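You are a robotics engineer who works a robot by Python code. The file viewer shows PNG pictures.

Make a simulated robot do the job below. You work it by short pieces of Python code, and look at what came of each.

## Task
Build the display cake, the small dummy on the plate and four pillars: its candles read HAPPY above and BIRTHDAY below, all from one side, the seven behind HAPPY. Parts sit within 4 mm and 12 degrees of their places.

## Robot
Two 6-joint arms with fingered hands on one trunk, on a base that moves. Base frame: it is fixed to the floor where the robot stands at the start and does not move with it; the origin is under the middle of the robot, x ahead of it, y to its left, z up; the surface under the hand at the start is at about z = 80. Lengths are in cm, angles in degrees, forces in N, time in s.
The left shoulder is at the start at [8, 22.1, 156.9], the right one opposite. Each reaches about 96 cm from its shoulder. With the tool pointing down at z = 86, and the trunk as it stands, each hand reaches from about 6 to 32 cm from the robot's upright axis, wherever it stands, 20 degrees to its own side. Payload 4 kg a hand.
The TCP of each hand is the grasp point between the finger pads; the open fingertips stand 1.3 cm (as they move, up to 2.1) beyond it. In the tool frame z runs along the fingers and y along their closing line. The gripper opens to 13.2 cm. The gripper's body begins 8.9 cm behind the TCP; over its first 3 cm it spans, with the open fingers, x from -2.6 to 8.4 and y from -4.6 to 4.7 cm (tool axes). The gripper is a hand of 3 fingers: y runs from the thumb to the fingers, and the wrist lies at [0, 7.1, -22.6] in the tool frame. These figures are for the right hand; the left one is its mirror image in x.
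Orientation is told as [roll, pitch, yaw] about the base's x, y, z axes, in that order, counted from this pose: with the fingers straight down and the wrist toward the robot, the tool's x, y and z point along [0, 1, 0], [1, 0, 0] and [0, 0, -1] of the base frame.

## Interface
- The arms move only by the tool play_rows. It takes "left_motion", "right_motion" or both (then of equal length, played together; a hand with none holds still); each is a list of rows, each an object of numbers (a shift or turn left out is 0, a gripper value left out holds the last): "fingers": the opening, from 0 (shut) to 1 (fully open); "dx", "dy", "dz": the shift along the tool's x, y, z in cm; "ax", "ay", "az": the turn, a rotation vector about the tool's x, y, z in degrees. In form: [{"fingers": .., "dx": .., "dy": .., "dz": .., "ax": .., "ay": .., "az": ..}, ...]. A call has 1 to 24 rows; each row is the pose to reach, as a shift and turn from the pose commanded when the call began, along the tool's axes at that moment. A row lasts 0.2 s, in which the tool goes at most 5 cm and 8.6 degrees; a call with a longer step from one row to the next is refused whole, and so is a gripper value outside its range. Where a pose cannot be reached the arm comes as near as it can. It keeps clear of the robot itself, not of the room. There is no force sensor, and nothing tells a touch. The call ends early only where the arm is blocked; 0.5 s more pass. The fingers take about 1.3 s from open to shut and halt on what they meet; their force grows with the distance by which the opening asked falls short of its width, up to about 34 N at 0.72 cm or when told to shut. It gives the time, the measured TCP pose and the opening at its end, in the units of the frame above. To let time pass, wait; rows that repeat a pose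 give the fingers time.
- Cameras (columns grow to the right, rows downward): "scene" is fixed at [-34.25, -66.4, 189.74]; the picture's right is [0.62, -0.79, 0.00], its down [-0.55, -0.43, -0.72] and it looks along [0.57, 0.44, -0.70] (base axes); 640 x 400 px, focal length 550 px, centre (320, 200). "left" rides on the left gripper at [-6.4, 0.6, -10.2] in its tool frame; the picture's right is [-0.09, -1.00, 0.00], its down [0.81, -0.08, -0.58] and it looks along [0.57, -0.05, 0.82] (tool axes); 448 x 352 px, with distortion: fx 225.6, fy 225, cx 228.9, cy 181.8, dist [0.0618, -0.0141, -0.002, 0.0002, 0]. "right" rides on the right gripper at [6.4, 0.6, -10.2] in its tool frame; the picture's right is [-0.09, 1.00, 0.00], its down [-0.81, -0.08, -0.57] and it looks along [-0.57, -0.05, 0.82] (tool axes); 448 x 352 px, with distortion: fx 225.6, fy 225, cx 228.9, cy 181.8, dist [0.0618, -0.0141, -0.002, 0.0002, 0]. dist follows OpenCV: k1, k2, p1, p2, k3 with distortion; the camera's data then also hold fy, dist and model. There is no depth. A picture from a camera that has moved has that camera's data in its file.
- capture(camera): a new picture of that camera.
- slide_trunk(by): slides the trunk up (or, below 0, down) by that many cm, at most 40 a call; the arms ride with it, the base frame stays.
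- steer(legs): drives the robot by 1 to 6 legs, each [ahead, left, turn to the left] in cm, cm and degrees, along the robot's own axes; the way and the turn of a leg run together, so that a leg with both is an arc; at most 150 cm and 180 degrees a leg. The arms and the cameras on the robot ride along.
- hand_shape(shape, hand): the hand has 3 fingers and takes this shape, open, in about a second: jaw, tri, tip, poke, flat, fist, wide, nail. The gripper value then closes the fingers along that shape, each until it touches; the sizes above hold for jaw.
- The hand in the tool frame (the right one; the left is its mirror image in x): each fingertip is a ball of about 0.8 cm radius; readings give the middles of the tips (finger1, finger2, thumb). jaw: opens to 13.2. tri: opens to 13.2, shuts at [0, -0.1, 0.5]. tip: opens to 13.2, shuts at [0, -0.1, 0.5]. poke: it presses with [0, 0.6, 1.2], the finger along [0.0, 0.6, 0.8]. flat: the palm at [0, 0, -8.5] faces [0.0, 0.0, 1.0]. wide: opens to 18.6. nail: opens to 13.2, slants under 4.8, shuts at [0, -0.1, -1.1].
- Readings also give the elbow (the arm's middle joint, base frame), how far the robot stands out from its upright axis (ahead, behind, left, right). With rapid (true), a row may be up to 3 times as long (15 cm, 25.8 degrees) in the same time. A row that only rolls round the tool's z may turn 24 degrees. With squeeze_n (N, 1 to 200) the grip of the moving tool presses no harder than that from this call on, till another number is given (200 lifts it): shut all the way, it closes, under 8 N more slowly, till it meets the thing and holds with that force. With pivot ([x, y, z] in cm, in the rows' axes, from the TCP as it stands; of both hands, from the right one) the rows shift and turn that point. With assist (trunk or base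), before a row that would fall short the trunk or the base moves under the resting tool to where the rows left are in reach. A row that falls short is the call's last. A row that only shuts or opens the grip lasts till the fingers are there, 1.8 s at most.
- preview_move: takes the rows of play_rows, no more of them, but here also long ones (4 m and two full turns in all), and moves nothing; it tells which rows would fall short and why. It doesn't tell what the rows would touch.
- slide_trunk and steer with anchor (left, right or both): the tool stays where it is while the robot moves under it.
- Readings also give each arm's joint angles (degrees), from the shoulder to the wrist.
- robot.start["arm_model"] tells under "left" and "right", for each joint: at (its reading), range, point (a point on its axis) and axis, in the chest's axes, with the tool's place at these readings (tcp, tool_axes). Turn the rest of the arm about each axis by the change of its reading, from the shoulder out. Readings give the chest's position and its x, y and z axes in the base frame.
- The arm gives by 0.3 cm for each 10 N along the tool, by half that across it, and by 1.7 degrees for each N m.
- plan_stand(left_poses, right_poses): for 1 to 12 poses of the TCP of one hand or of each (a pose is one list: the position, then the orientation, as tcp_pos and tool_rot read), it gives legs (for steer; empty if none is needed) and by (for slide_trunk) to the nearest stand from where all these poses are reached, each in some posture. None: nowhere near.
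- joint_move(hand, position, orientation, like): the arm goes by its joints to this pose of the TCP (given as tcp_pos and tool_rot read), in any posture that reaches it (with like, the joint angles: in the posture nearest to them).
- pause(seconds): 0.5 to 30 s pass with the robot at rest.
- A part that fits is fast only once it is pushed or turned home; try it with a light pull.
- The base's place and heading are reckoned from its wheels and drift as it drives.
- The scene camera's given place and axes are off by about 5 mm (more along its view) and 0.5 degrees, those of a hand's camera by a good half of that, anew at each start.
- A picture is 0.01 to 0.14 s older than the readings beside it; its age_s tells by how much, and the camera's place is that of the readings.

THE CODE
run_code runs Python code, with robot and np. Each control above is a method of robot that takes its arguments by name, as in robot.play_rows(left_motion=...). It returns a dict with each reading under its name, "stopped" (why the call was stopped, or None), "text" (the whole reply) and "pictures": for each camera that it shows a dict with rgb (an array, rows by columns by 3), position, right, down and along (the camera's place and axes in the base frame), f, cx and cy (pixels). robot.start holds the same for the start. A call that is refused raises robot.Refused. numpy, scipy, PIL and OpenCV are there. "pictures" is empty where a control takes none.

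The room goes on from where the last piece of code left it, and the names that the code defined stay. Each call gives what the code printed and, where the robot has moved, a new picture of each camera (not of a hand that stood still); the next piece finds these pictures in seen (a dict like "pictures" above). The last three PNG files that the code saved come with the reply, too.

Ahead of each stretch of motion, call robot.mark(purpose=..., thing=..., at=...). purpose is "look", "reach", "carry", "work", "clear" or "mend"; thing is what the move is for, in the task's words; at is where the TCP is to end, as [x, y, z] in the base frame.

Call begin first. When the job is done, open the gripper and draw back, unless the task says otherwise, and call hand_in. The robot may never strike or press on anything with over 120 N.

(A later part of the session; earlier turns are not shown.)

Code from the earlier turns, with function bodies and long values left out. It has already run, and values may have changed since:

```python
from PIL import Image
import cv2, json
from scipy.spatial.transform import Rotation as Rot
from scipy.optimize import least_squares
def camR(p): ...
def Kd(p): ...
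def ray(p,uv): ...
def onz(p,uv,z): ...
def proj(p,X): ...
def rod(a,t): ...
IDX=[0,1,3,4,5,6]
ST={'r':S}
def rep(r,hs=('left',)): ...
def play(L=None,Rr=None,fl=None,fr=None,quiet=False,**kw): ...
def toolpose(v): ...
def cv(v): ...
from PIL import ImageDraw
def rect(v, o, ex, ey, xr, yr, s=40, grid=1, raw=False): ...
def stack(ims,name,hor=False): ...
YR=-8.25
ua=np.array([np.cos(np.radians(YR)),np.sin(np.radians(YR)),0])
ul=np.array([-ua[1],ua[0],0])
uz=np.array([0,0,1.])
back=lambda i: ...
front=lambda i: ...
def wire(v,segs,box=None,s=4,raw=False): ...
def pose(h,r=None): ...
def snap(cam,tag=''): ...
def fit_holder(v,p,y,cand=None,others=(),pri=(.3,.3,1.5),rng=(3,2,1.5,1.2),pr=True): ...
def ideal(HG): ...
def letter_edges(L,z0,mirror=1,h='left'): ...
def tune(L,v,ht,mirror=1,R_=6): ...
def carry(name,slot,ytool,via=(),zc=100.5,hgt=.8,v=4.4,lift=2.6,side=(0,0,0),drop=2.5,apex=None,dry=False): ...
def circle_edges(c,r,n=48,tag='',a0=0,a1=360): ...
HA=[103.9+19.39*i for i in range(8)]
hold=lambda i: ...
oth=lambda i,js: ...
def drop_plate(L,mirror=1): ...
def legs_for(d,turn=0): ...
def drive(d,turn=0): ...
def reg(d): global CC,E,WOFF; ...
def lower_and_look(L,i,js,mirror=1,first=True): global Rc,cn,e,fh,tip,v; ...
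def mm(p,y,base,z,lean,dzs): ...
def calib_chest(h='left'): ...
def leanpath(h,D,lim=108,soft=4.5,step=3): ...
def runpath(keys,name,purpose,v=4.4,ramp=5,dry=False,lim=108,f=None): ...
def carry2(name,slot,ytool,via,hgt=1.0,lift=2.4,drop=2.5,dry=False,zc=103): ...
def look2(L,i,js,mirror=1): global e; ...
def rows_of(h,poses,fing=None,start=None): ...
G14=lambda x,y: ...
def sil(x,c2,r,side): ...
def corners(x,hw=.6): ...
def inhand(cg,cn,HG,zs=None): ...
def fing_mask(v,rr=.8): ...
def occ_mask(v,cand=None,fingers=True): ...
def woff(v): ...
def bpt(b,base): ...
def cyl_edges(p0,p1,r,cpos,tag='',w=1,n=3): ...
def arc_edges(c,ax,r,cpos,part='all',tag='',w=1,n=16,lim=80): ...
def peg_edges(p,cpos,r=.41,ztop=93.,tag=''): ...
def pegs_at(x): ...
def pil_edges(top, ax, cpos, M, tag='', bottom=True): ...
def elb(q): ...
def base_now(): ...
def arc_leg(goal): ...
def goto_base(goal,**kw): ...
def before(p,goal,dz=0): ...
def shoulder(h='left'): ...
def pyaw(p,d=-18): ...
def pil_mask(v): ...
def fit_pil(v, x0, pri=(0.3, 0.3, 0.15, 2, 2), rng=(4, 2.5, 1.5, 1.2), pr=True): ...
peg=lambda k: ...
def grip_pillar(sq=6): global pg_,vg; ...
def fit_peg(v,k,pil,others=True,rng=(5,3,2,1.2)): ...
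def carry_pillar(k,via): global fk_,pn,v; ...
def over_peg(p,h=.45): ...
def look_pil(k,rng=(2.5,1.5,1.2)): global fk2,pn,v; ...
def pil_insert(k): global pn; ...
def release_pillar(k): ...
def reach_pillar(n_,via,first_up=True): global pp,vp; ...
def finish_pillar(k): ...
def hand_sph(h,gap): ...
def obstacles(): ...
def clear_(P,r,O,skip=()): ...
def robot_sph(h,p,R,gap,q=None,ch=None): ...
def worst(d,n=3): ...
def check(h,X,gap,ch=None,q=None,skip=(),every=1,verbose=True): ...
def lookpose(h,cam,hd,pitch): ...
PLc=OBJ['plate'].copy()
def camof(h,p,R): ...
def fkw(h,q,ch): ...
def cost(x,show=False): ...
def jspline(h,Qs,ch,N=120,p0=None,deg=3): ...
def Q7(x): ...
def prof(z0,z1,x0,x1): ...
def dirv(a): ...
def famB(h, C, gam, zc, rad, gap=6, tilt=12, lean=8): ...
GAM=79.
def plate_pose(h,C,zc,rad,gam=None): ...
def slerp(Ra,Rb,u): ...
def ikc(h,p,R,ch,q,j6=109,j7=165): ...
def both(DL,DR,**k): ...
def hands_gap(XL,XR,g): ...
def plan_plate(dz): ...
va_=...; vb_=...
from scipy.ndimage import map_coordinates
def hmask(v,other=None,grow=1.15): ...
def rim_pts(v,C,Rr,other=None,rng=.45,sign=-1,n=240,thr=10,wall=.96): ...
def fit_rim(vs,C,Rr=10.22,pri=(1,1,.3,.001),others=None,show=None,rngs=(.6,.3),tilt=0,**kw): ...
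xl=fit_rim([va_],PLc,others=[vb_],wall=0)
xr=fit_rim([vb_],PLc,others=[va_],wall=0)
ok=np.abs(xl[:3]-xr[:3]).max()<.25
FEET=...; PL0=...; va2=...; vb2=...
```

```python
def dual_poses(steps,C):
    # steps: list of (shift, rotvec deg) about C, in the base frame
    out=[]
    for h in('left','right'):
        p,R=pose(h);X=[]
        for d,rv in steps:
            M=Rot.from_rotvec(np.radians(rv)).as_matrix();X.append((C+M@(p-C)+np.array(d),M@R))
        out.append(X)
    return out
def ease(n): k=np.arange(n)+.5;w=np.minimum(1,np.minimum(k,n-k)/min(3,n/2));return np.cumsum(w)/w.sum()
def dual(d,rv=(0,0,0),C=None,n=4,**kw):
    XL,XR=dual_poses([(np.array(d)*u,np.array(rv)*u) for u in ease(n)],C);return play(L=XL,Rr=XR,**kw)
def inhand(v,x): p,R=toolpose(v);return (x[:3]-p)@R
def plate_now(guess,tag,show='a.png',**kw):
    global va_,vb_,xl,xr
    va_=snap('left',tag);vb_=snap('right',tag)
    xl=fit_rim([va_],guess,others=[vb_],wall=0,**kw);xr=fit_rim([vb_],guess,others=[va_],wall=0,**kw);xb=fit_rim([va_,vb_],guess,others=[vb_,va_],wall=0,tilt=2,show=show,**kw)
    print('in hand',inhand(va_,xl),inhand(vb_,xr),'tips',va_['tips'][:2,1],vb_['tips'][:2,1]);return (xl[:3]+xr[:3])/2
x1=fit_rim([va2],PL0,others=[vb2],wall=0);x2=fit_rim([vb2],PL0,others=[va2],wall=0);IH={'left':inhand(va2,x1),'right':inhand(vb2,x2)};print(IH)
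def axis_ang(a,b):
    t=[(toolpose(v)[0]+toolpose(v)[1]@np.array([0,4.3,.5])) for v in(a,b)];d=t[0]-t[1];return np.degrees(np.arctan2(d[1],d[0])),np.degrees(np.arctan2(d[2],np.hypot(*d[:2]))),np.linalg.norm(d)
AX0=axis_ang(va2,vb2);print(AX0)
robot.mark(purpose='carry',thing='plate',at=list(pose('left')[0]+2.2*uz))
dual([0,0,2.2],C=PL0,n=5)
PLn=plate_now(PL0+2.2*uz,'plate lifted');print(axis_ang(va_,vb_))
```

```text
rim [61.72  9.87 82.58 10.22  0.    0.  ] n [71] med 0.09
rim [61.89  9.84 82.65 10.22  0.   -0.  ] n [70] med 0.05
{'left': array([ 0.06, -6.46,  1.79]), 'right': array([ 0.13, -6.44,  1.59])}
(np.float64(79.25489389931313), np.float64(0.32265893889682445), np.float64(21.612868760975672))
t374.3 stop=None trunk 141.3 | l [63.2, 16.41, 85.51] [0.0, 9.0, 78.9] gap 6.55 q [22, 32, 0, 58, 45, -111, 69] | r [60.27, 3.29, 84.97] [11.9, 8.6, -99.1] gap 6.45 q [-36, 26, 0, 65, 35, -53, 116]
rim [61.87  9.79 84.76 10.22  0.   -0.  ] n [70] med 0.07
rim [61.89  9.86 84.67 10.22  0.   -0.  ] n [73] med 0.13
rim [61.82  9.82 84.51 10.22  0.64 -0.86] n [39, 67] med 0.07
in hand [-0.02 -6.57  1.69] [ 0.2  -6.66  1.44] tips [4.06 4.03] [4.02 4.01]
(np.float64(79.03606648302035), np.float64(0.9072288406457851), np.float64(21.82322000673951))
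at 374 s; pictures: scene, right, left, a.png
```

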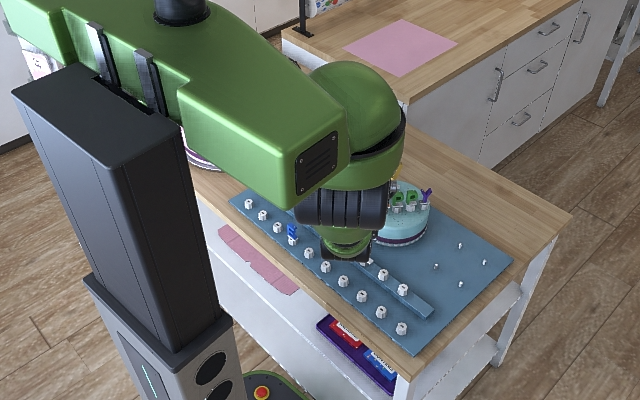

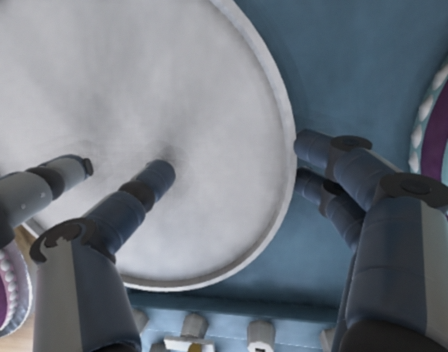

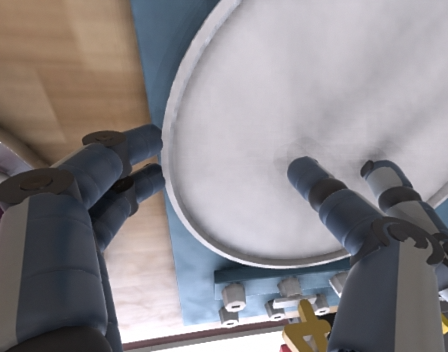

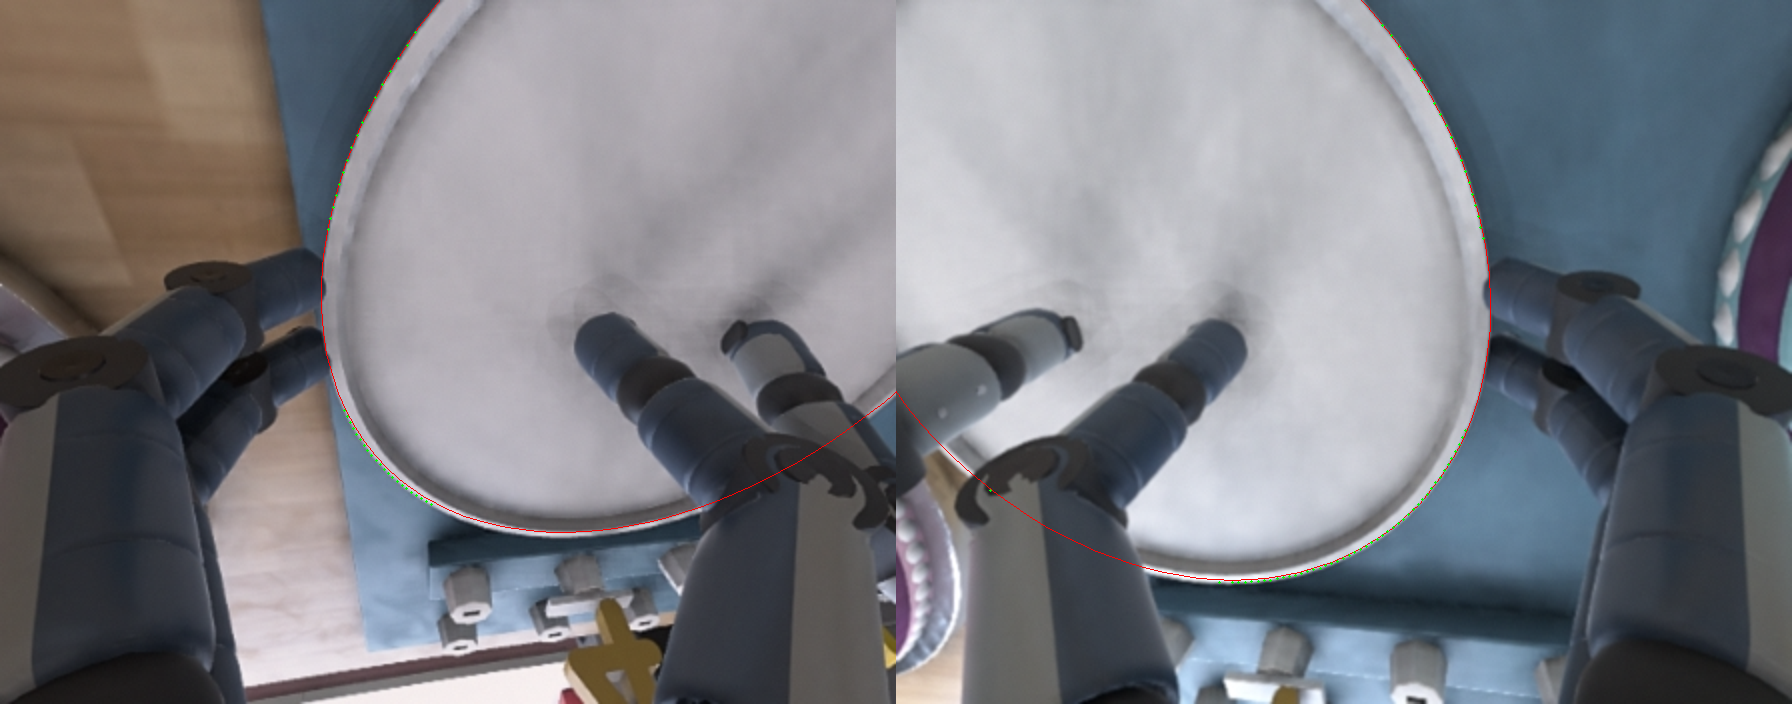

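```python
TC=np.mean([peg(k) for k in range(4)],0)
robot.mark(purpose='carry',thing='plate',at=list(pose('left')[0]+18*uz))
dual([0,0,.6],rv=np.cross(dirv(GAM),uz)*-.55,C=PLn,n=2)
print(ST['r']['trunk travel left (down, up)']);up=ST['r']['trunk travel left (down, up)'][1]-.1
rep(robot.slide_trunk(by=float(up)),('left','right'))
def plate_guess():
    return np.mean([pose(h)[0]+pose(h)[1]@IH[h] for h in IH],0)
PLn=plate_now(plate_guess(),'plate high');print(axis_ang(va_,vb_),PLn,'feet bottom',PLn[2]-1.95)
```

```text
t375.3 stop=None trunk 141.3 | l [63.17, 16.51, 85.99] [-0.1, 9.4, 79.0] gap 6.45 q [22, 32, 0, 58, 46, -111, 70] | r [60.19, 3.33, 85.83] [12.2, 7.8, -99.1] gap 6.45 q [-36, 26, 0, 66, 33, -54, 117]
[-66.5, 17.5]
t378.0 stop=None trunk 158.4 | l [63.24, 16.47, 103.38] [-0.1, 9.4, 79.0] gap 6.45 q [22, 32, 0, 58, 46, -112, 70] | r [60.28, 3.33, 103.21] [12.2, 7.8, -99.1] gap 6.48 q [-36, 26, 0, 67, 33, -54, 118]
rim [ 61.98   9.73 102.75  10.22   0.     0.  ] n [59] med 0.11
rim [ 61.87   9.82 102.62  10.22   0.     0.  ] n [68] med 0.08
rim [ 61.86   9.8  102.46  10.22   0.93  -0.16] n [37, 67] med 0.11
in hand [-0.07 -6.66  1.73] [ 0.13 -6.57  1.5 ] tips [4.06 4.  ] [3.99 4.11]
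(np.float64(78.93206090834556), np.float64(0.22457363675716868), np.float64(21.854028753992917)) [ 61.92   9.78 102.68] feet bottom 100.73030233549402
at 378 s; pictures: scene, right, left, a.png
```

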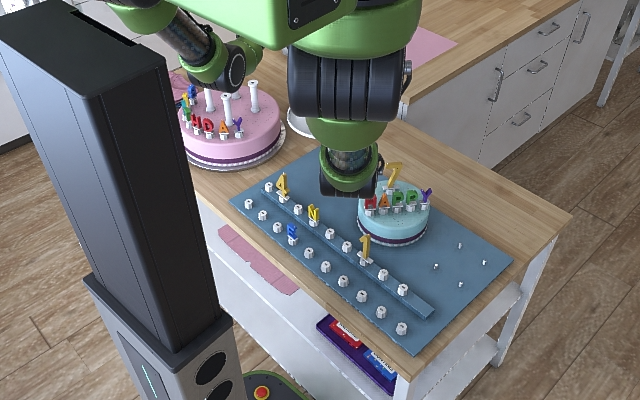

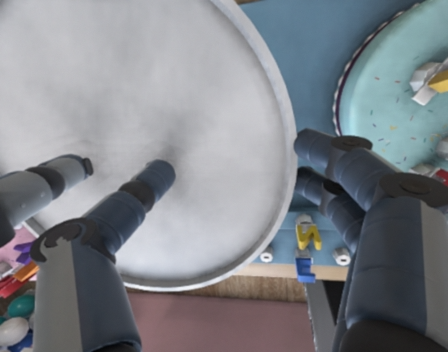

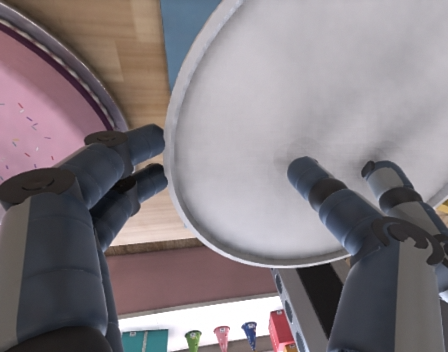

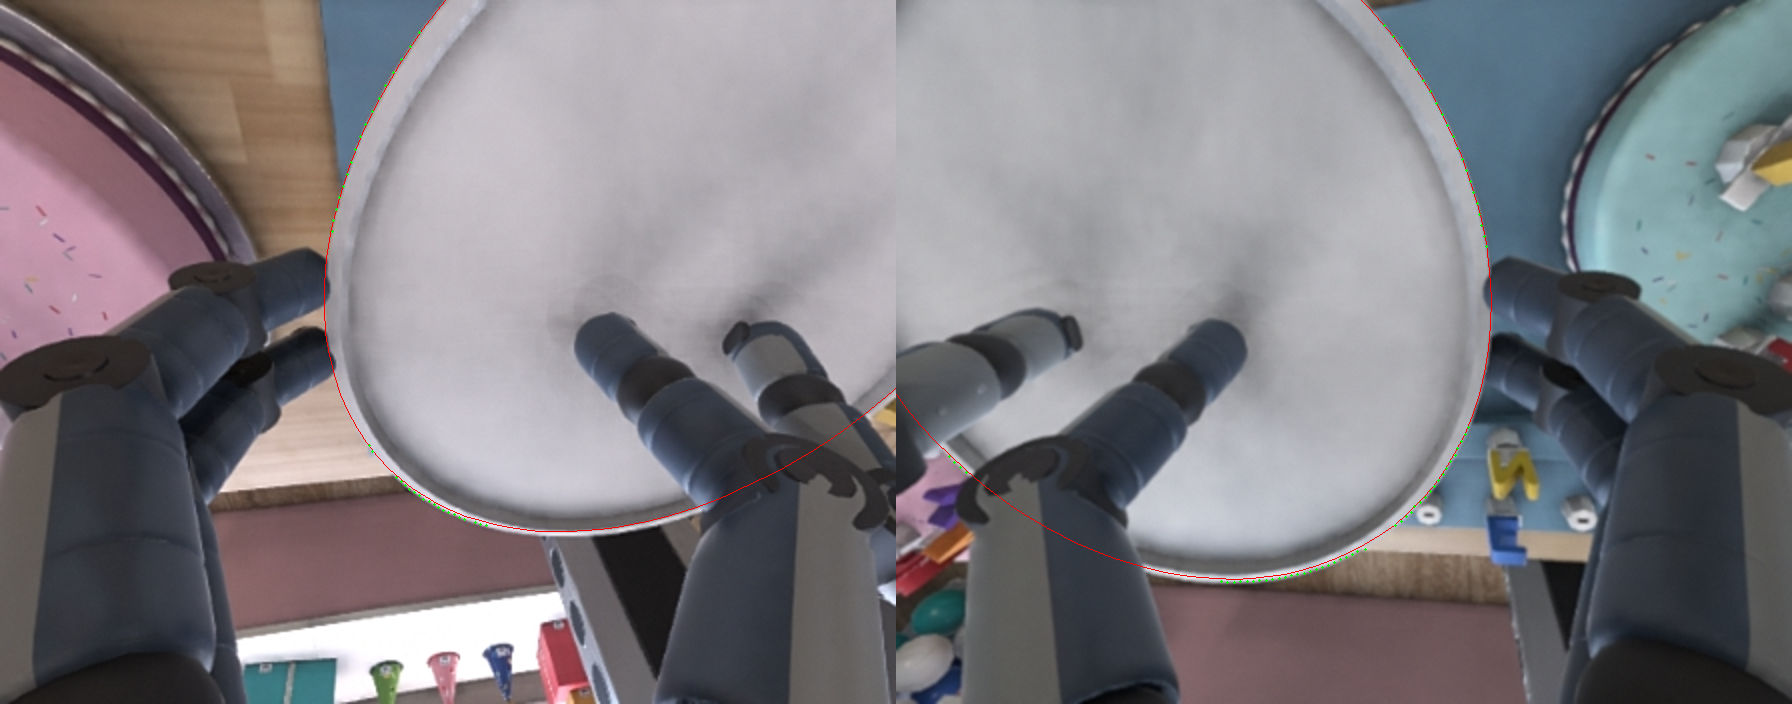

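```python
PLN=np.r_[(PLn[:2]+np.array([61.86,9.8]))/2,PLn[2]];dturn=(36.74+90)-(FEET+axis_ang(va_,vb_)[0]-AX0[0]);b=base_now();M=rod(uz,dturn)
goal=np.r_[(TC+M@(np.r_[b[:2],0]-PLN))[:2],b[2]+dturn];print(dturn,goal,arc_leg(goal),TC)
ims=[]
for v_,o_ in((va_,vb_),(vb_,va_)):
    inv=lambda P:PLN*[1,1,0]+(np.array(P)-TC*[1,1,0])@M
    segs=[]
    for i in range(8):
        segs.append((inv([hold(i)+1.1*dirv(t) for t in range(0,361,45)]),(255,0,0)));segs.append((inv([hold(i),hold(i)+4.4*uz]),(255,255,0)))
    for k in range(4): segs.append((inv([peg(k)-3*uz+1.6*dirv(t) for t in range(0,361,30)]),(0,0,255)))
    segs.append((inv([TC-3*uz+15.3*dirv(t) for t in range(90,300,5)]),(0,255,255)))
    ims.append(wire(v_,segs,s=2))
stack(ims,'a.png',True); print(HA)
```

```text
-19.08716700903244 [ -4.43  44.05 -22.65] [-18.24, 53.83, -19.09] [60.22 45.   92.57]
[103.9, 123.29, 142.68, 162.07, 181.46, 200.85000000000002, 220.24, 239.63000000000002]
at 378 s; pictures: a.png
```

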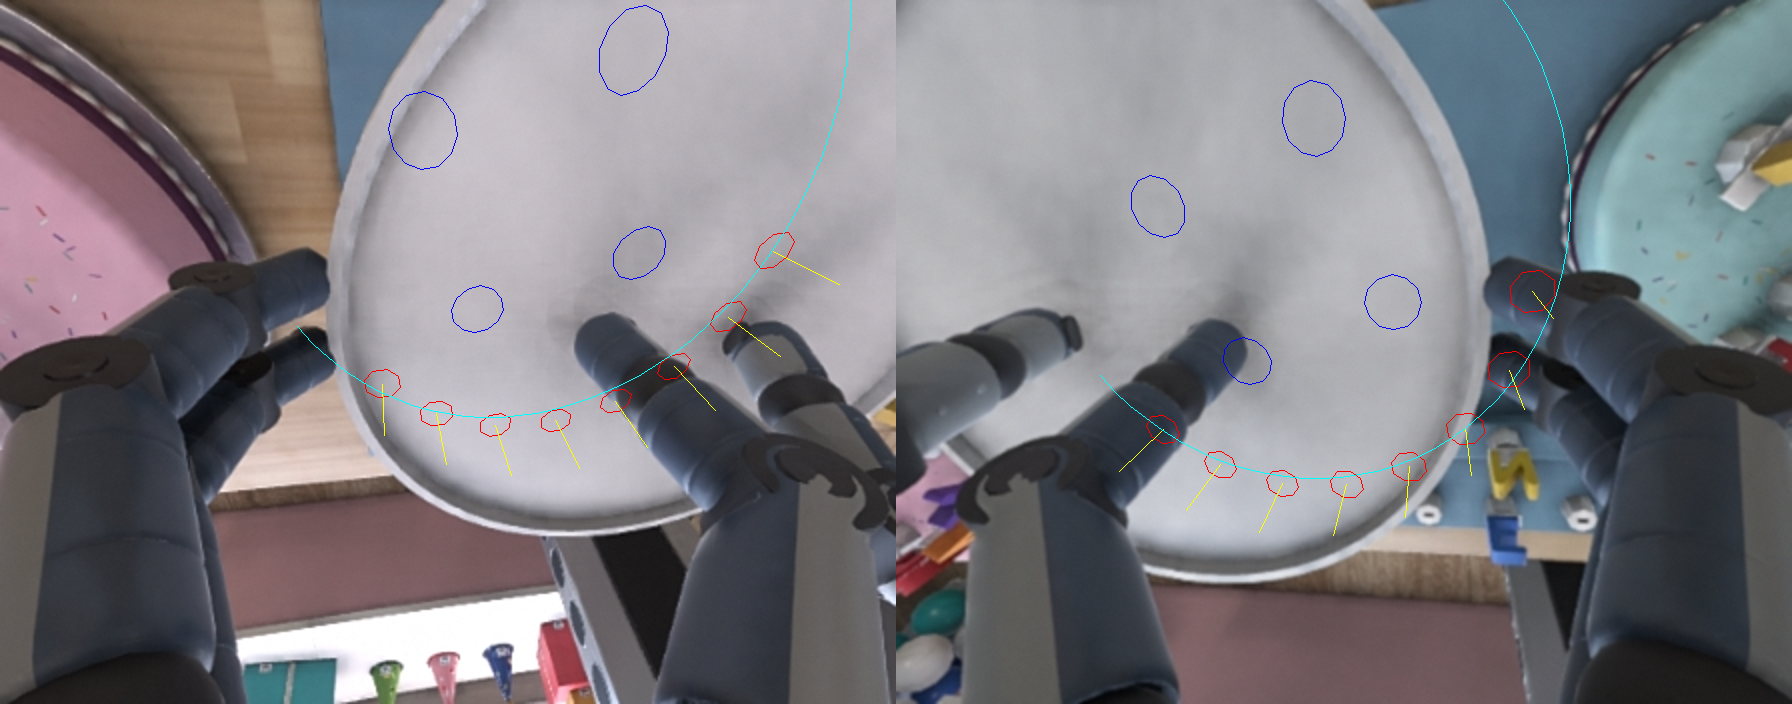

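```python
MK={v_['cam']:hmask(v_,o_,1.0) for v_,o_ in((va_,vb_),(vb_,va_))}
def vis(v_,P):
    c=cv(v_);cp=np.array(c['position']);uv=proj(c,P);ok=(uv[:,0]>3)&(uv[:,0]<444)&(uv[:,1]>3)&(uv[:,1]<348);ij=np.clip(uv.round().astype(int),0,[447,351]);ok&=~MK[v_['cam']][ij[:,1],ij[:,0]]
    for z in(PLN[2],PLN[2]-1):
        Q=cp+(P-cp)*((z-cp[2])/(P[:,2]-cp[2]))[:,None];ok&=np.linalg.norm((Q-PLN)[:,:2],axis=1)>10.3
    return ok.mean()
gax=dirv(GAM);fax=np.cross(gax,uz)
for dl,df in[(-12,0),(-9,0),(-7,0),(-9,-3),(-9,3),(6,0),(8,0),(10,0),(6,-3),(8,-3),(6,3),(8,3),(4,4),(0,6),(0,9),(4,7)]:
    inv=lambda P:PLN*[1,1,0]+(np.array(P)-TC*[1,1,0])@M-dl*gax-df*fax;s=''
    for v_ in(va_,vb_):
        s+=' | top '+' '.join('%.1f'%vis(v_,inv([peg(k)+6.98*uz+1.6*dirv(t) for t in range(0,360,20)])) for k in range(4))+' foot '+' '.join('%.1f'%vis(v_,inv([peg(k)-3*uz+1.6*dirv(t) for t in range(0,360,20)])) for k in range(4))+' hold '+''.join('%d'%(9*vis(v_,inv([hold(i)+1.1*dirv(t) for t in range(0,360,30)]))) for i in range(8))
    print(dl,df,s)
```

```text
-12 0  | top 0.0 0.0 0.3 0.3 foot 0.0 0.0 0.6 1.0 hold 00300000 | top 0.0 0.2 0.0 0.0 foot 0.0 0.0 0.0 0.0 hold 00000000
-9 0  | top 0.0 0.4 0.0 1.0 foot 0.0 0.0 0.2 1.0 hold 00300000 | top 0.0 0.0 0.0 0.0 foot 0.0 0.0 0.0 0.0 hold 00000000
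-7 0  | top 0.0 0.3 0.0 1.0 foot 0.0 0.0 0.0 1.0 hold 04000000 | top 0.0 0.0 0.0 0.0 foot 0.0 0.0 0.0 0.0 hold 00000000
-9 -3  | top 0.0 0.0 0.0 0.4 foot 0.0 0.2 0.0 0.6 hold 00000000 | top 0.0 0.0 0.0 0.0 foot 0.0 0.0 0.0 0.0 hold 00000000
-9 3  | top 0.0 0.6 0.0 0.6 foot 0.0 0.0 0.0 1.0 hold 01600000 | top 0.0 0.3 0.0 0.0 foot 0.0 0.0 0.0 0.0 hold 00000000
6 0  | top 0.0 0.0 0.0 0.0 foot 0.0 0.0 0.0 0.0 hold 00000000 | top 0.0 0.0 0.4 0.0 foot 0.0 0.0 0.4 0.0 hold 00053007
8 0  | top 0.0 0.0 0.0 0.0 foot 0.0 0.0 0.0 0.0 hold 00000000 | top 0.0 0.0 0.7 0.0 foot 0.0 0.0 0.9 0.0 hold 00090009
10 0  | top 0.0 0.0 0.0 0.0 foot 0.0 0.0 0.0 0.0 hold 00000000 | top 0.0 0.0 0.7 0.0 foot 0.3 0.0 1.0 0.0 hold 00540006
6 -3  | top 0.0 0.0 0.0 0.0 foot 0.0 0.0 0.0 0.0 hold 00000000 | top 0.3 0.0 0.0 0.0 foot 0.4 0.0 0.5 0.0 hold 00000039
8 -3  | top 0.0 0.0 0.0 0.0 foot 0.0 0.0 0.0 0.0 hold 00000000 | top 0.5 0.0 0.0 0.0 foot 0.7 0.0 0.6 0.0 hold 00060059
6 3  | top 0.0 0.0 0.0 0.0 foot 0.0 0.0 0.0 0.0 hold 00000000 | top 0.2 0.0 0.3 0.0 foot 0.0 0.0 0.0 0.0 hold 00096000
8 3  | top 0.0 0.0 0.0 0.0 foot 0.0 0.0 0.0 0.0 hold 00000000 | top 0.0 0.0 0.7 0.0 foot 0.0 0.0 0.5 0.0 hold 00590000
4 4  | top 0.0 0.0 0.0 0.0 foot 0.0 0.0 0.0 0.0 hold 00000000 | top 0.4 0.0 0.0 0.0 foot 0.0 0.0 0.0 0.0 hold 00089000
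0 6  | top 0.0 0.2 0.0 0.0 foot 0.0 0.0 0.0 0.0 hold 20000000 | top 0.2 0.0 0.0 0.0 foot 0.0 0.0 0.0 0.0 hold 00049940
0 9  | top 0.0 0.8 0.0 0.0 foot 0.0 0.0 0.0 0.0 hold 64000000 | top 0.7 0.5 0.0 0.0 foot 0.0 0.0 0.0 0.0 hold 00699960
4 7  | top 0.0 0.0 0.0 0.0 foot 0.0 0.0 0.0 0.0 hold 00000000 | top 1.0 0.5 0.0 0.0 foot 0.1 0.0 0.0 0.0 hold 00699200
at 378 s; pictures: none, as the robot has not moved
```

```python
for dl,df in[(0,9),(1.5,9),(3,9),(2,8),(2,10)]:
    d=-dl*gax-df*fax;XL,XR=dual_poses([(d*u,[0,0,0]) for u in(0,.5,1)]+[(d-2.2*uz,[0,0,0])],PLN)
    print(dl,df,[check(h,X,6.5,verbose=False)[0][:,IDX].round(0).astype(int)[2:].tolist() for h,X in(('left',XL),('right',XR))])
    inv=lambda P:PLN*[1,1,0]+(np.array(P)-TC*[1,1,0])@M-dl*gax-df*fax;s=''
    for v_ in(va_,vb_):
        s+=' | top '+' '.join('%.1f'%vis(v_,inv([peg(k)+6.98*uz+1.6*dirv(t) for t in range(0,360,20)])) for k in range(4))+' hole '+' '.join('%.1f'%vis(v_,inv([peg(k)+6.98*uz+.6*dirv(t) for t in range(0,360,20)])) for k in range(4))+' hold '+''.join('%d'%(9*vis(v_,inv([hold(i)+1.1*dirv(t) for t in range(0,360,30)]))) for i in range(8))
    print(s)
```

```text
0 9 [[[27, 18, 79, 47, -120, 72], [27, 18, 75, 45, -117, 69]], [[-43, 16, 81, 27, -55, 128], [-43, 16, 77, 28, -52, 126]]]
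 | top 0.0 0.8 0.0 0.0 hole 0.0 1.0 0.0 0.0 hold 64000000 | top 0.7 0.5 0.0 0.0 hole 1.0 0.7 0.0 0.0 hold 00699960
1.5 9 [[[25, 17, 81, 47, -119, 74], [25, 17, 77, 46, -117, 71]], [[-42, 14, 84, 27, -56, 127], [-42, 14, 80, 29, -53, 125]]]
 | top 0.0 0.7 0.0 0.0 hole 0.0 1.0 0.0 0.0 hold 30000000 | top 1.0 0.9 0.0 0.0 hole 1.0 1.0 0.0 0.0 hold 00999930
3 9 [[[24, 16, 82, 48, -119, 75], [24, 16, 79, 46, -116, 72]], [[-40, 12, 86, 28, -57, 126], [-40, 12, 83, 29, -54, 124]]]
 | top 0.0 0.6 0.0 0.0 hole 0.0 0.7 0.0 0.0 hold 00000000 | top 1.0 1.0 0.0 0.0 hole 1.0 1.0 0.0 0.0 hold 01999600
2 8 [[[24, 18, 79, 47, -118, 74], [24, 18, 76, 46, -116, 71]], [[-40, 15, 83, 28, -57, 125], [-40, 15, 79, 30, -53, 123]]]
 | top 0.0 0.4 0.0 0.0 hole 0.0 0.3 0.0 0.0 hold 00000000 | top 0.9 0.6 0.0 0.0 hole 1.0 0.8 0.0 0.0 hold 00699900
2 10 [[[25, 15, 83, 48, -120, 74], [25, 15, 80, 46, -117, 71]], [[-42, 13, 86, 27, -56, 128], [-42, 13, 82, 28, -53, 126]]]
 | top 0.0 1.0 0.0 0.0 hole 0.0 1.0 0.0 0.0 hold 42000000 | top 1.0 1.0 0.0 0.0 hole 1.0 1.0 0.0 0.0 hold 04999910
at 378 s; pictures: none, as the robot has not moved
```

```python
for dl,df in[(-7,0),(-7,1.5),(-7,3),(-8,1),(-8,2),(-6,2),(-6,3.5),(-5,5),(-9,1.5)]:
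    inv=lambda P:PLN*[1,1,0]+(np.array(P)-TC*[1,1,0])@M-dl*gax-df*fax;v_=va_
    print(dl,df,' top '+' '.join('%.1f'%vis(v_,inv([peg(k)+6.98*uz+1.6*dirv(t) for t in range(0,360,20)])) for k in range(4))+' hole '+' '.join('%.1f'%vis(v_,inv([peg(k)+6.98*uz+.6*dirv(t) for t in range(0,360,20)])) for k in range(4))+' hold '+''.join('%d'%(9*vis(v_,inv([hold(i)+1.1*dirv(t) for t in range(0,360,30)]))) for i in range(8)))
vH=(va_,vb_);bH=base_now()
o_=np.r_[PLN[:2],80.0]
stack([rect(v_,o_,-ul,ua,(-38,38),(-40,15),s=12,grid=5) for v_ in vH],'a.png',True)
```

```text
-7 0  top 0.0 0.3 0.0 1.0 hole 0.0 0.5 0.0 1.0 hold 04000000
-7 1.5  top 0.0 0.6 0.0 0.7 hole 0.0 0.8 0.0 1.0 hold 05000000
-7 3  top 0.0 0.8 0.0 0.4 hole 0.0 1.0 0.0 0.3 hold 07200000
-8 1  top 0.0 0.4 0.0 1.0 hole 0.0 0.9 0.0 1.0 hold 02100000
-8 2  top 0.0 0.7 0.0 0.7 hole 0.0 1.0 0.0 1.0 hold 03300000
-6 2  top 0.0 0.4 0.0 0.6 hole 0.0 0.4 0.0 0.6 hold 07000000
-6 3.5  top 0.0 0.7 0.0 0.2 hole 0.0 1.0 0.0 0.0 hold 09000000
-5 5  top 0.0 0.7 0.0 0.0 hole 0.0 1.0 0.0 0.0 hold 39000000
-9 1.5  top 0.0 0.5 0.0 1.0 hole 0.0 0.4 0.0 1.0 hold 00500000
at 378 s; pictures: a.png
```

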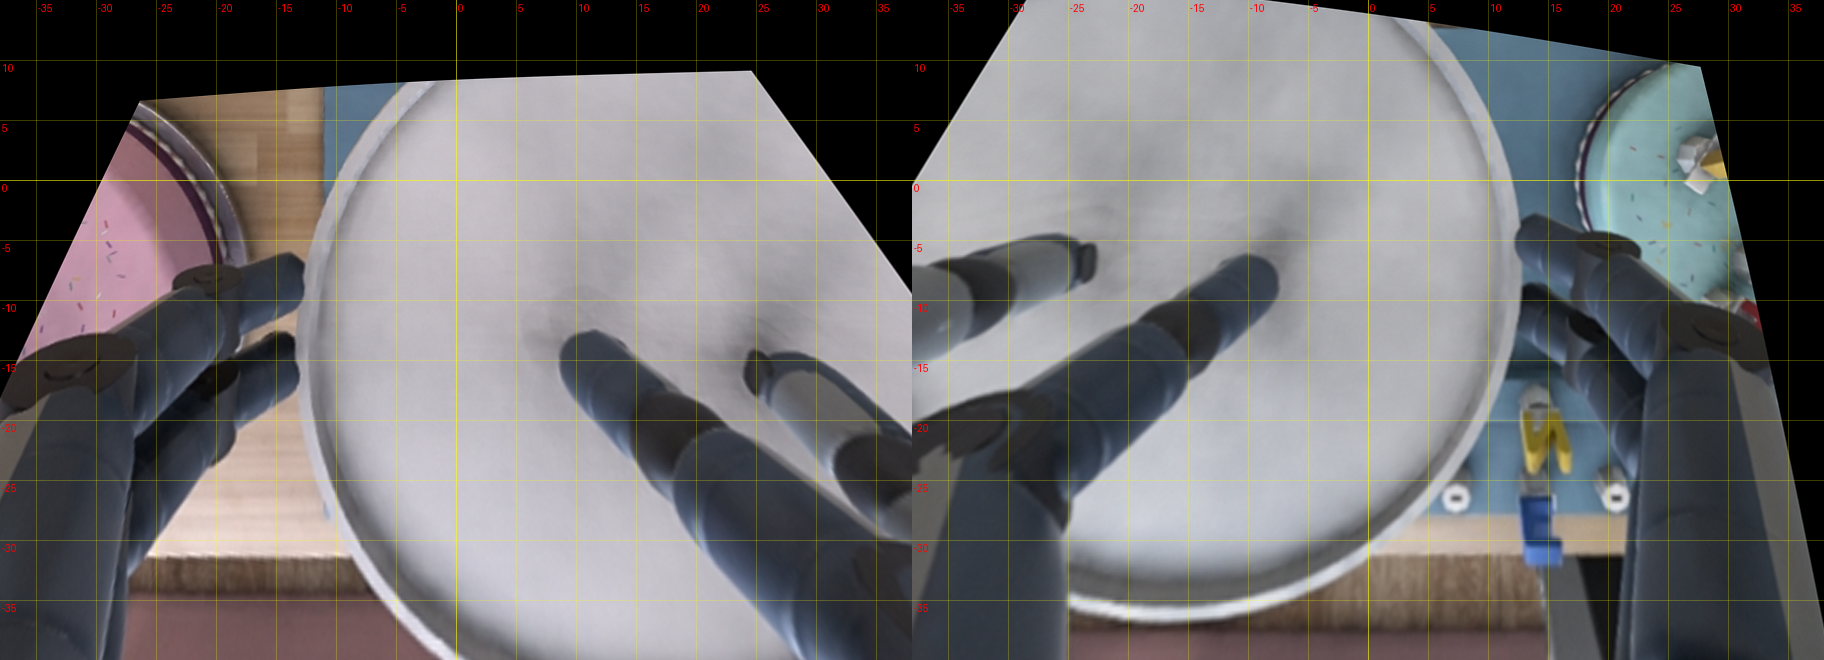

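```python
off=M@(-8*gax+2*fax);g1=goal+np.r_[off[:2],0];print(g1,g1[:2]@ua[:2])
pl_,_=pose('left');robot.mark(purpose='carry',thing='plate',at=list(TC*[1,1,0]+off+M@(pl_-PLN*[1,1,0])))
goto_base(tuple(g1))
PLn=plate_now(plate_guess(),'plate near',show=None);print(axis_ang(va_,vb_),PLn,TC+off)
segs=[(np.array([peg(k)+6.98*uz+r_*dirv(t) for t in range(0,361,15)]),(255,0,0)) for k in range(4) for r_ in(1.6,.6)]+[(np.array([hold(i)+1.1*dirv(t) for t in range(0,361,45)]),(255,0,0)) for i in range(8)]
stack([wire(v_,segs,s=2) for v_ in(va_,vb_)],'a.png',True)
```

```text
[ -6.71  36.13 -22.65] -11.825050605333818
t396.4 stop=None trunk 158.4 | l [61.56, 42.07, 103.39] [-0.1, 9.4, 59.7] gap 6.41 q [22, 32, 0, 59, 46, -112, 70] | r [54.4, 30.5, 103.31] [12.2, 7.8, -118.4] gap 6.43 q [-36, 26, 0, 67, 33, -55, 118]
base [ -6.61  35.36 -22.87] goal (np.float64(-6.7105516900430455), np.float64(36.1269014881915), np.float64(-22.64741881006462))
rim [ 58.14  35.9  102.91  10.22   0.     0.  ] n [61] med 0.09
rim [ 58.02  36.16 102.83  10.22   0.    -0.  ] n [59] med 0.09
rim [ 57.95  36.12 102.43  10.22   1.66  -0.32] n [36, 33] med 0.13
in hand [-0.15 -6.71  1.61] [ 0.16 -6.62  1.42] tips [3.99 4.  ] [3.99 4.11]
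(np.float64(59.469029195726876), np.float64(-0.009621174996142843), np.float64(21.821022212479605)) [ 58.08  36.03 102.87] [57.94 37.08 92.57]
at 397 s; pictures: scene, right, left, a.png
```

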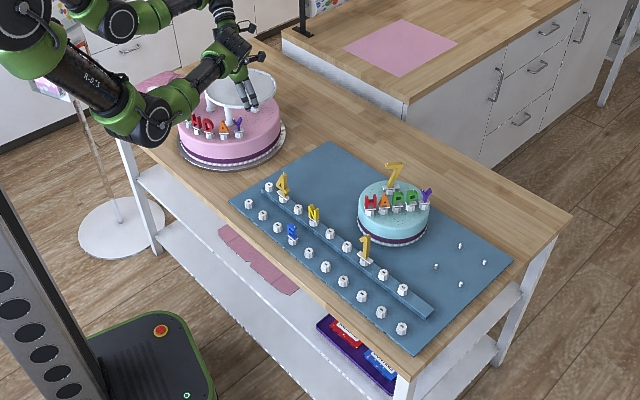

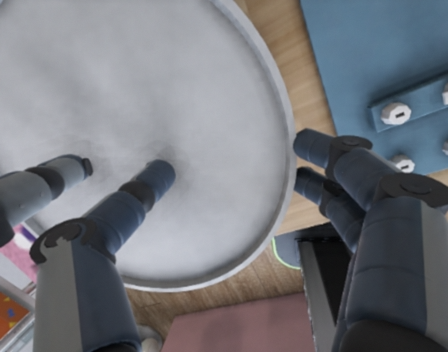

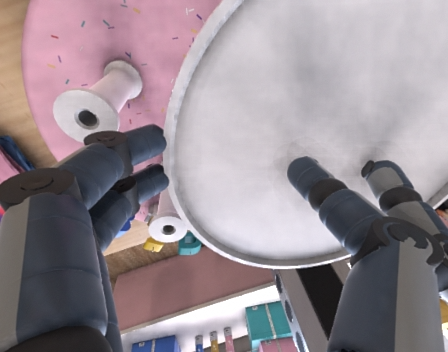

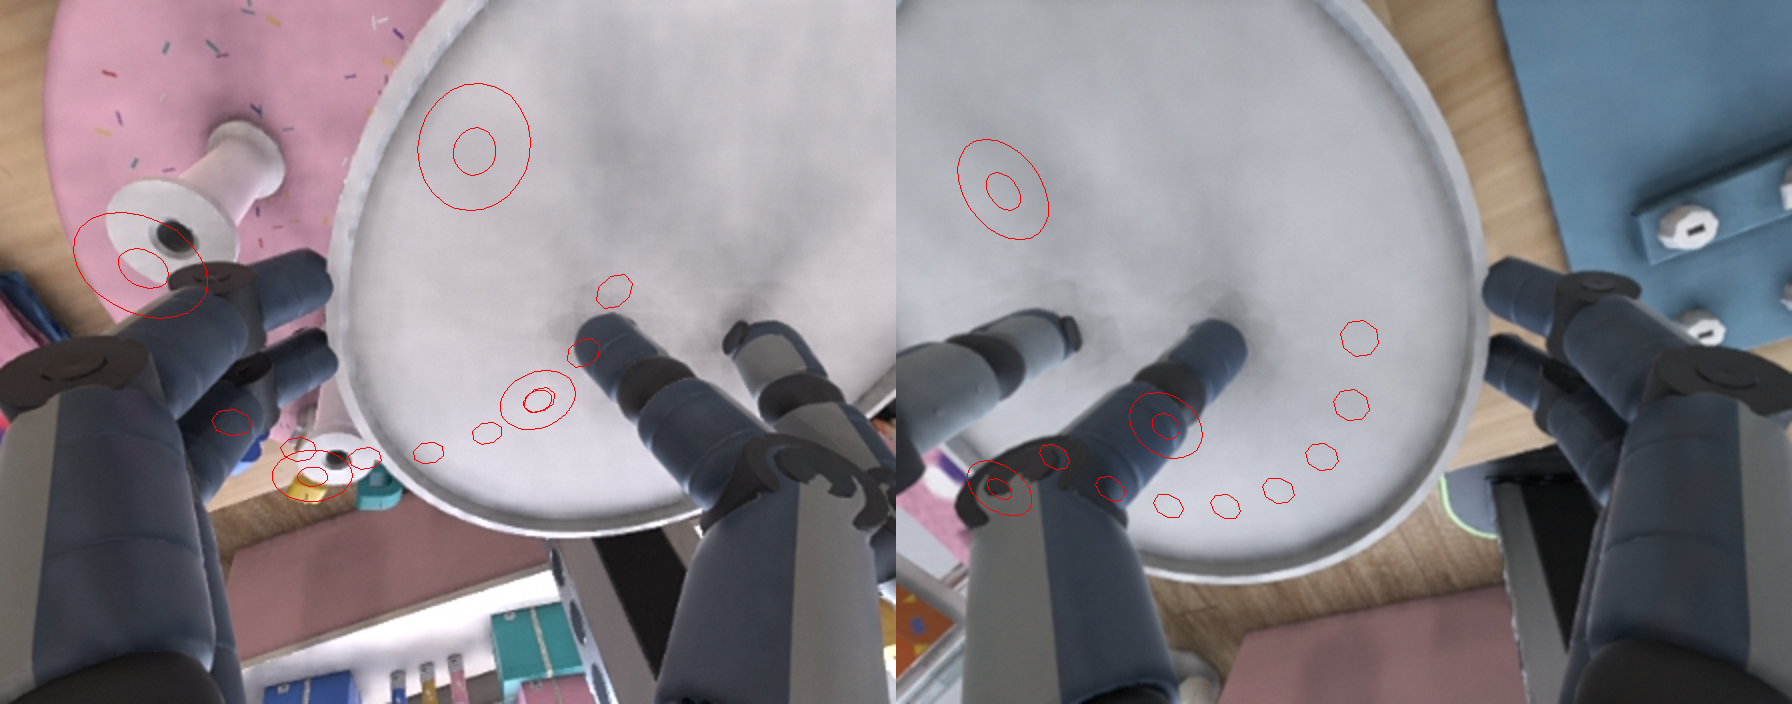

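```python
cL=cv(va_);cR=cv(vb_);ZT=99.55
a3=onz(cL,(87,118),ZT);a1=onz(cL,(168.5,229.5),ZT);print(a3-peg(3),a1-peg(1),np.linalg.norm(a3-a1),np.degrees(np.arctan2(*(a3-a1)[[1,0]])))
stack([rect(va_,a3,-ul,ua,(-2.5,2.5),(-2.5,2.5),s=120,grid=.5),rect(va_,a1,-ul,ua,(-2.5,2.5),(-2.5,2.5),s=120,grid=.5)],'a.png',True)
```

```text
[ 0.35 -1.39  6.98] [ 0.29 -1.39  6.98] 10.050400482902724 -8.201249067568744
at 397 s; pictures: a.png
```

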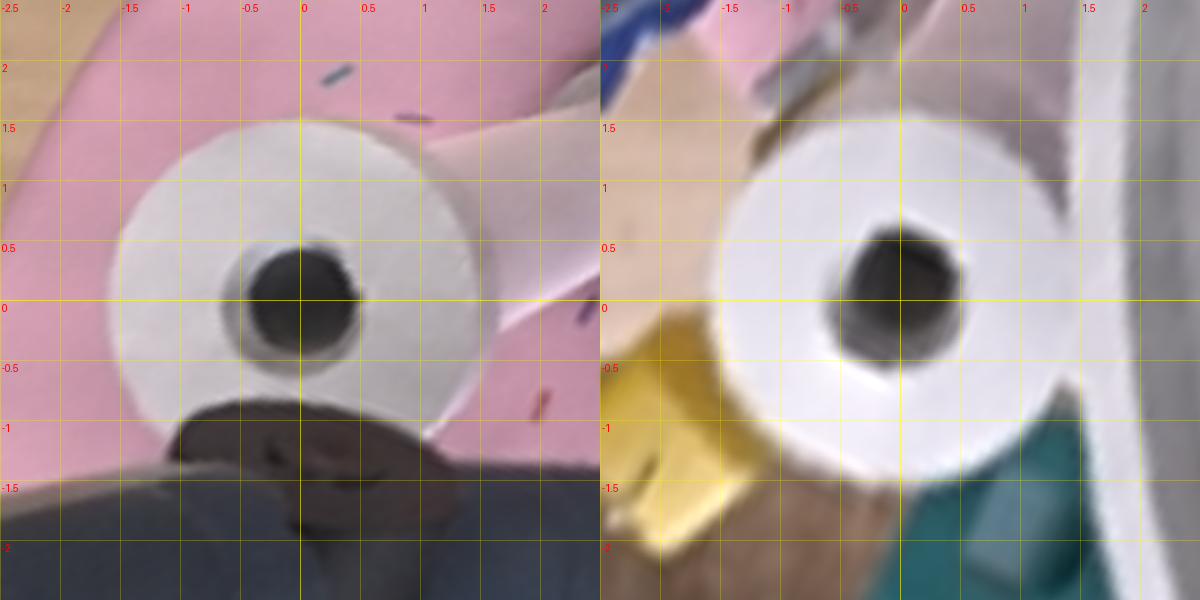

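```python
def unwrap(v,C,r0=8.8,r1=11,a0=0,a1=360,s=50,da=.5,nn=(0,0)):
    c=cv(v);A=np.radians(np.arange(a0,a1,da));Rr=np.arange(r1,r0,-1/s);P=np.stack([np.outer(Rr,np.cos(A)),np.outer(Rr,np.sin(A)),np.zeros((len(Rr),len(A)))],-1);P[...,2]=-(P[...,:2]@np.radians(nn));P=P+C
    uv=proj(c,P.reshape(-1,3)).reshape(len(Rr),len(A),2).astype(np.float32);im=Image.fromarray(cv2.remap(v['rgb'],uv[...,0],uv[...,1],cv2.INTER_CUBIC));d=ImageDraw.Draw(im,'RGBA')
    for r_ in(9.5,9.75,10,10.25): y=(r1-r_)*s;[d.line([(x,y),(x+8,y)],fill=(255,0,0,200)) for x in range(0,im.width,50)]
    return im
C0=np.r_[PL0[:2],82.56];C1=np.array([58.03,36.08,102.62])
stack([unwrap(va2,C0,a0=GAM-50,a1=GAM+150,da=.125,s=90),unwrap(va_,C1,a0=GAM-19.5-50,a1=GAM-19.5+150,da=.125,s=90),unwrap(vb2,C0,a0=GAM+30,a1=GAM+230,da=.125,s=90),unwrap(vb_,C1,a0=GAM-19.5+30,a1=GAM-19.5+230,da=.125,s=90)],'a.png')
```

```text
at 397 s; pictures: a.png
```

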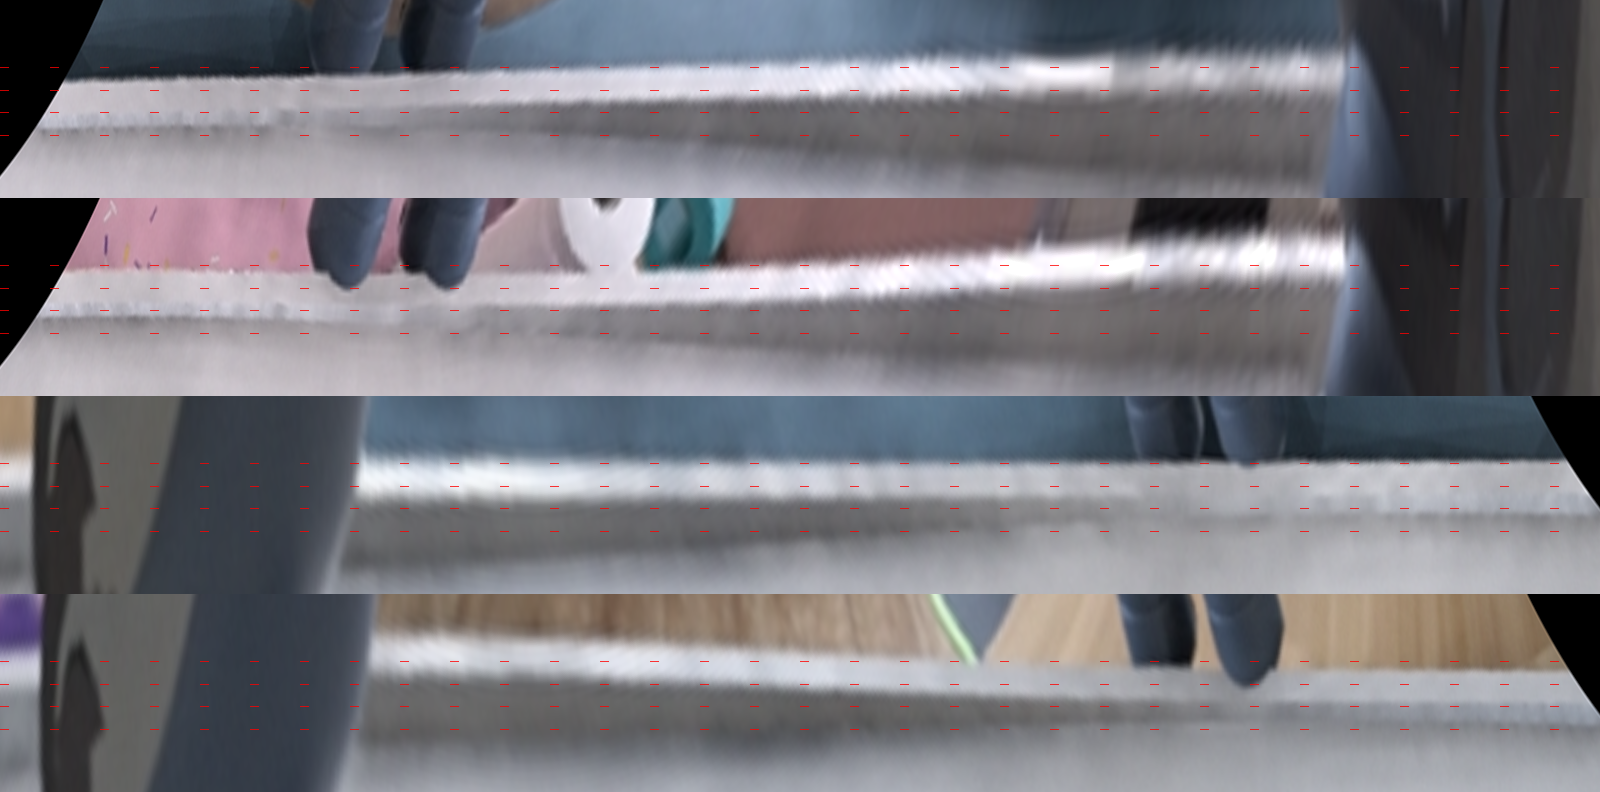

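```python
def lip_pts(v,x,other,n=240,Ro=10.2,Ri=9.85,rng=.25):
    c=cv(v);mk=hmask(v,other,1.05);G=v['rgb'].astype(float);out=[];cp=np.array(c['position']);nn=np.radians(x[3:5])
    for t in np.linspace(0,360,n,endpoint=False):
        u=dirv(t);u=u-uz*(u[:2]@nn)
        for kind,Rr in((0,Ro),(1,Ri)):
            if kind==1 and (cp-x[:3]-Rr*u)@u>-2.0: continue
            s=np.arange(-rng-.1,rng+.101,.02);P=x[:3]+(Rr+s)[:,None]*u
            if ((P[0]-cp)@np.array(c['along']))<3: continue
            uv=proj(c,P)
            if uv.min()<4 or uv[:,0].max()>443 or uv[:,1].max()>347 or mk[uv[:,1].round().astype(int),uv[:,0].round().astype(int)].any(): continue
            px=np.linalg.norm(uv[-1]-uv[0])/(len(s)-1);k=max(1,int(round(.6/px)))
            if 2*k+5>len(s): continue
            pr=map_coordinates(G[...,1],[uv[:,1],uv[:,0]],order=1);gr=(pr[2*k:]-pr[:-2*k])*(1 if kind else -1);j=np.argmax(gr)
            if gr[j]<9 or j in(0,len(gr)-1): continue
            w=np.clip(gr-.6*gr[j],0,None)*(np.abs(np.arange(len(gr))-j)<=2*k);jj=(w*np.arange(len(gr))).sum()/w.sum()+k
            out.append([np.interp(jj,np.arange(len(s)),uv[:,0]),np.interp(jj,np.arange(len(s)),uv[:,1]),kind])
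    return np.array(out)
def fit_lip(vs,others,x0,pri,rngs=(.35,.2,.15),pr=True):
    # x: centre, tilt (normal's x,y in deg), Ro, Ri, edge bias px
    x=np.array(x0,float);x0=x.copy();pri=np.array(pri,float)
    for rg in rngs:
        obs=[]
        for v,o in zip(vs,others):
            U=lip_pts(v,x,o,Ro=x[5],Ri=x[6],rng=rg);c=cv(v);obs.append((np.array(c['position']),np.array([ray(c,u[:2])[1] for u in U]),U))
        def f(x):
            o=[];nn=np.r_[np.radians(x[3:5]),1]
            for cp,dv,U in obs:
                t=((x[:3]-cp)@nn)/(dv@nn);P=cp+dv*t[:,None]-x[:3];rr=np.linalg.norm(P,axis=1);e=rr-np.where(U[:,2]>0,x[6],x[5]);u=P/rr[:,None]
                tg=np.cross(nn,u);m=np.cross(dv,tg);m/=np.linalg.norm(m,axis=1)[:,None];o.append(e*np.abs((m*u).sum(1))/t*225-x[7]*(1-2*U[:,2]))
            return np.r_[np.concatenate(o),(x-x0)/pri]
        r=least_squares(f,x,loss='cauchy',f_scale=.7,x_scale=np.minimum(pri,.1));x=r.x
    if pr: print('lip',x.round(2),'n',[len(o[2]) for o in obs],'med %.2f'%np.median(np.abs(r.fun[:-8])))
    return x
print('on mat')
for vs,os_ in(([va2],[vb2]),([vb2],[va2]),([va2,vb2],[vb2,va2])): fit_lip(vs,os_,np.r_[C0,0,0,10.2,9.85,0],[1,1,.05,1e-3,1e-3,.2,.2,.5])
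for vs,os_ in(([va2],[vb2]),([vb2],[va2]),([va2,vb2],[vb2,va2])): fit_lip(vs,os_,np.r_[C0,0,0,10.2,9.85,.15],[1,1,.1,2,2,1e-3,1e-3,.1])
print('now')
for vs,os_ in(([va_],[vb_]),([vb_],[va_]),([va_,vb_],[vb_,va_])): fit_lip(vs,os_,np.r_[C1,.8,-.3,10.2,9.85,.15],[1,1,.1,2,2,1e-3,1e-3,.1])
for q_ in(back(0),front(0)): fh=fit_holder(vb_,q_+[.52,-1.45,0],YR,pri=(.5,.5,1.5),rng=(5,3,2,1.2))
fh['im'].save('a.png')
```

```text
on mat
lip [61.71  9.86 82.56  0.    0.   10.23  9.88  0.04] n [132] med 0.08
lip [61.87  9.9  82.57 -0.   -0.   10.29  9.92  0.06] n [134] med 0.06
lip [61.9   9.85 82.69 -0.   -0.   10.21  9.86  0.1 ] n [132, 134] med 0.21
lip [61.71  9.9  82.57  0.09  0.17 10.2   9.85  0.1 ] n [133] med 0.07
lip [61.87  9.82 82.62  0.13 -0.28 10.2   9.85  0.15] n [134] med 0.08
lip [61.84  9.81 82.67 -0.28 -0.65 10.2   9.85  0.13] n [134, 135] med 0.12
now
lip [ 58.05  36.04 102.63   1.09  -0.24  10.2    9.85   0.12] n [126] med 0.08
lip [ 58.02  36.13 102.62   1.25  -0.28  10.2    9.85   0.14] n [127] med 0.06
lip [ 57.98  36.12 102.45   1.94  -0.28  10.2    9.85   0.13] n [127, 115] med 0.13
holder [45.8  15.93 83.94] d [-0.21  0.09 -0.03] rms 0.16 n 76 in tool [-4.17 19.35 16.34]
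holder [38.36 17.04 82.34] d [-0.22  0.12  0.01] rms 0.15 n 12 in tool [-11.34  22.11  16.06]
at 397 s; pictures: a.png
```

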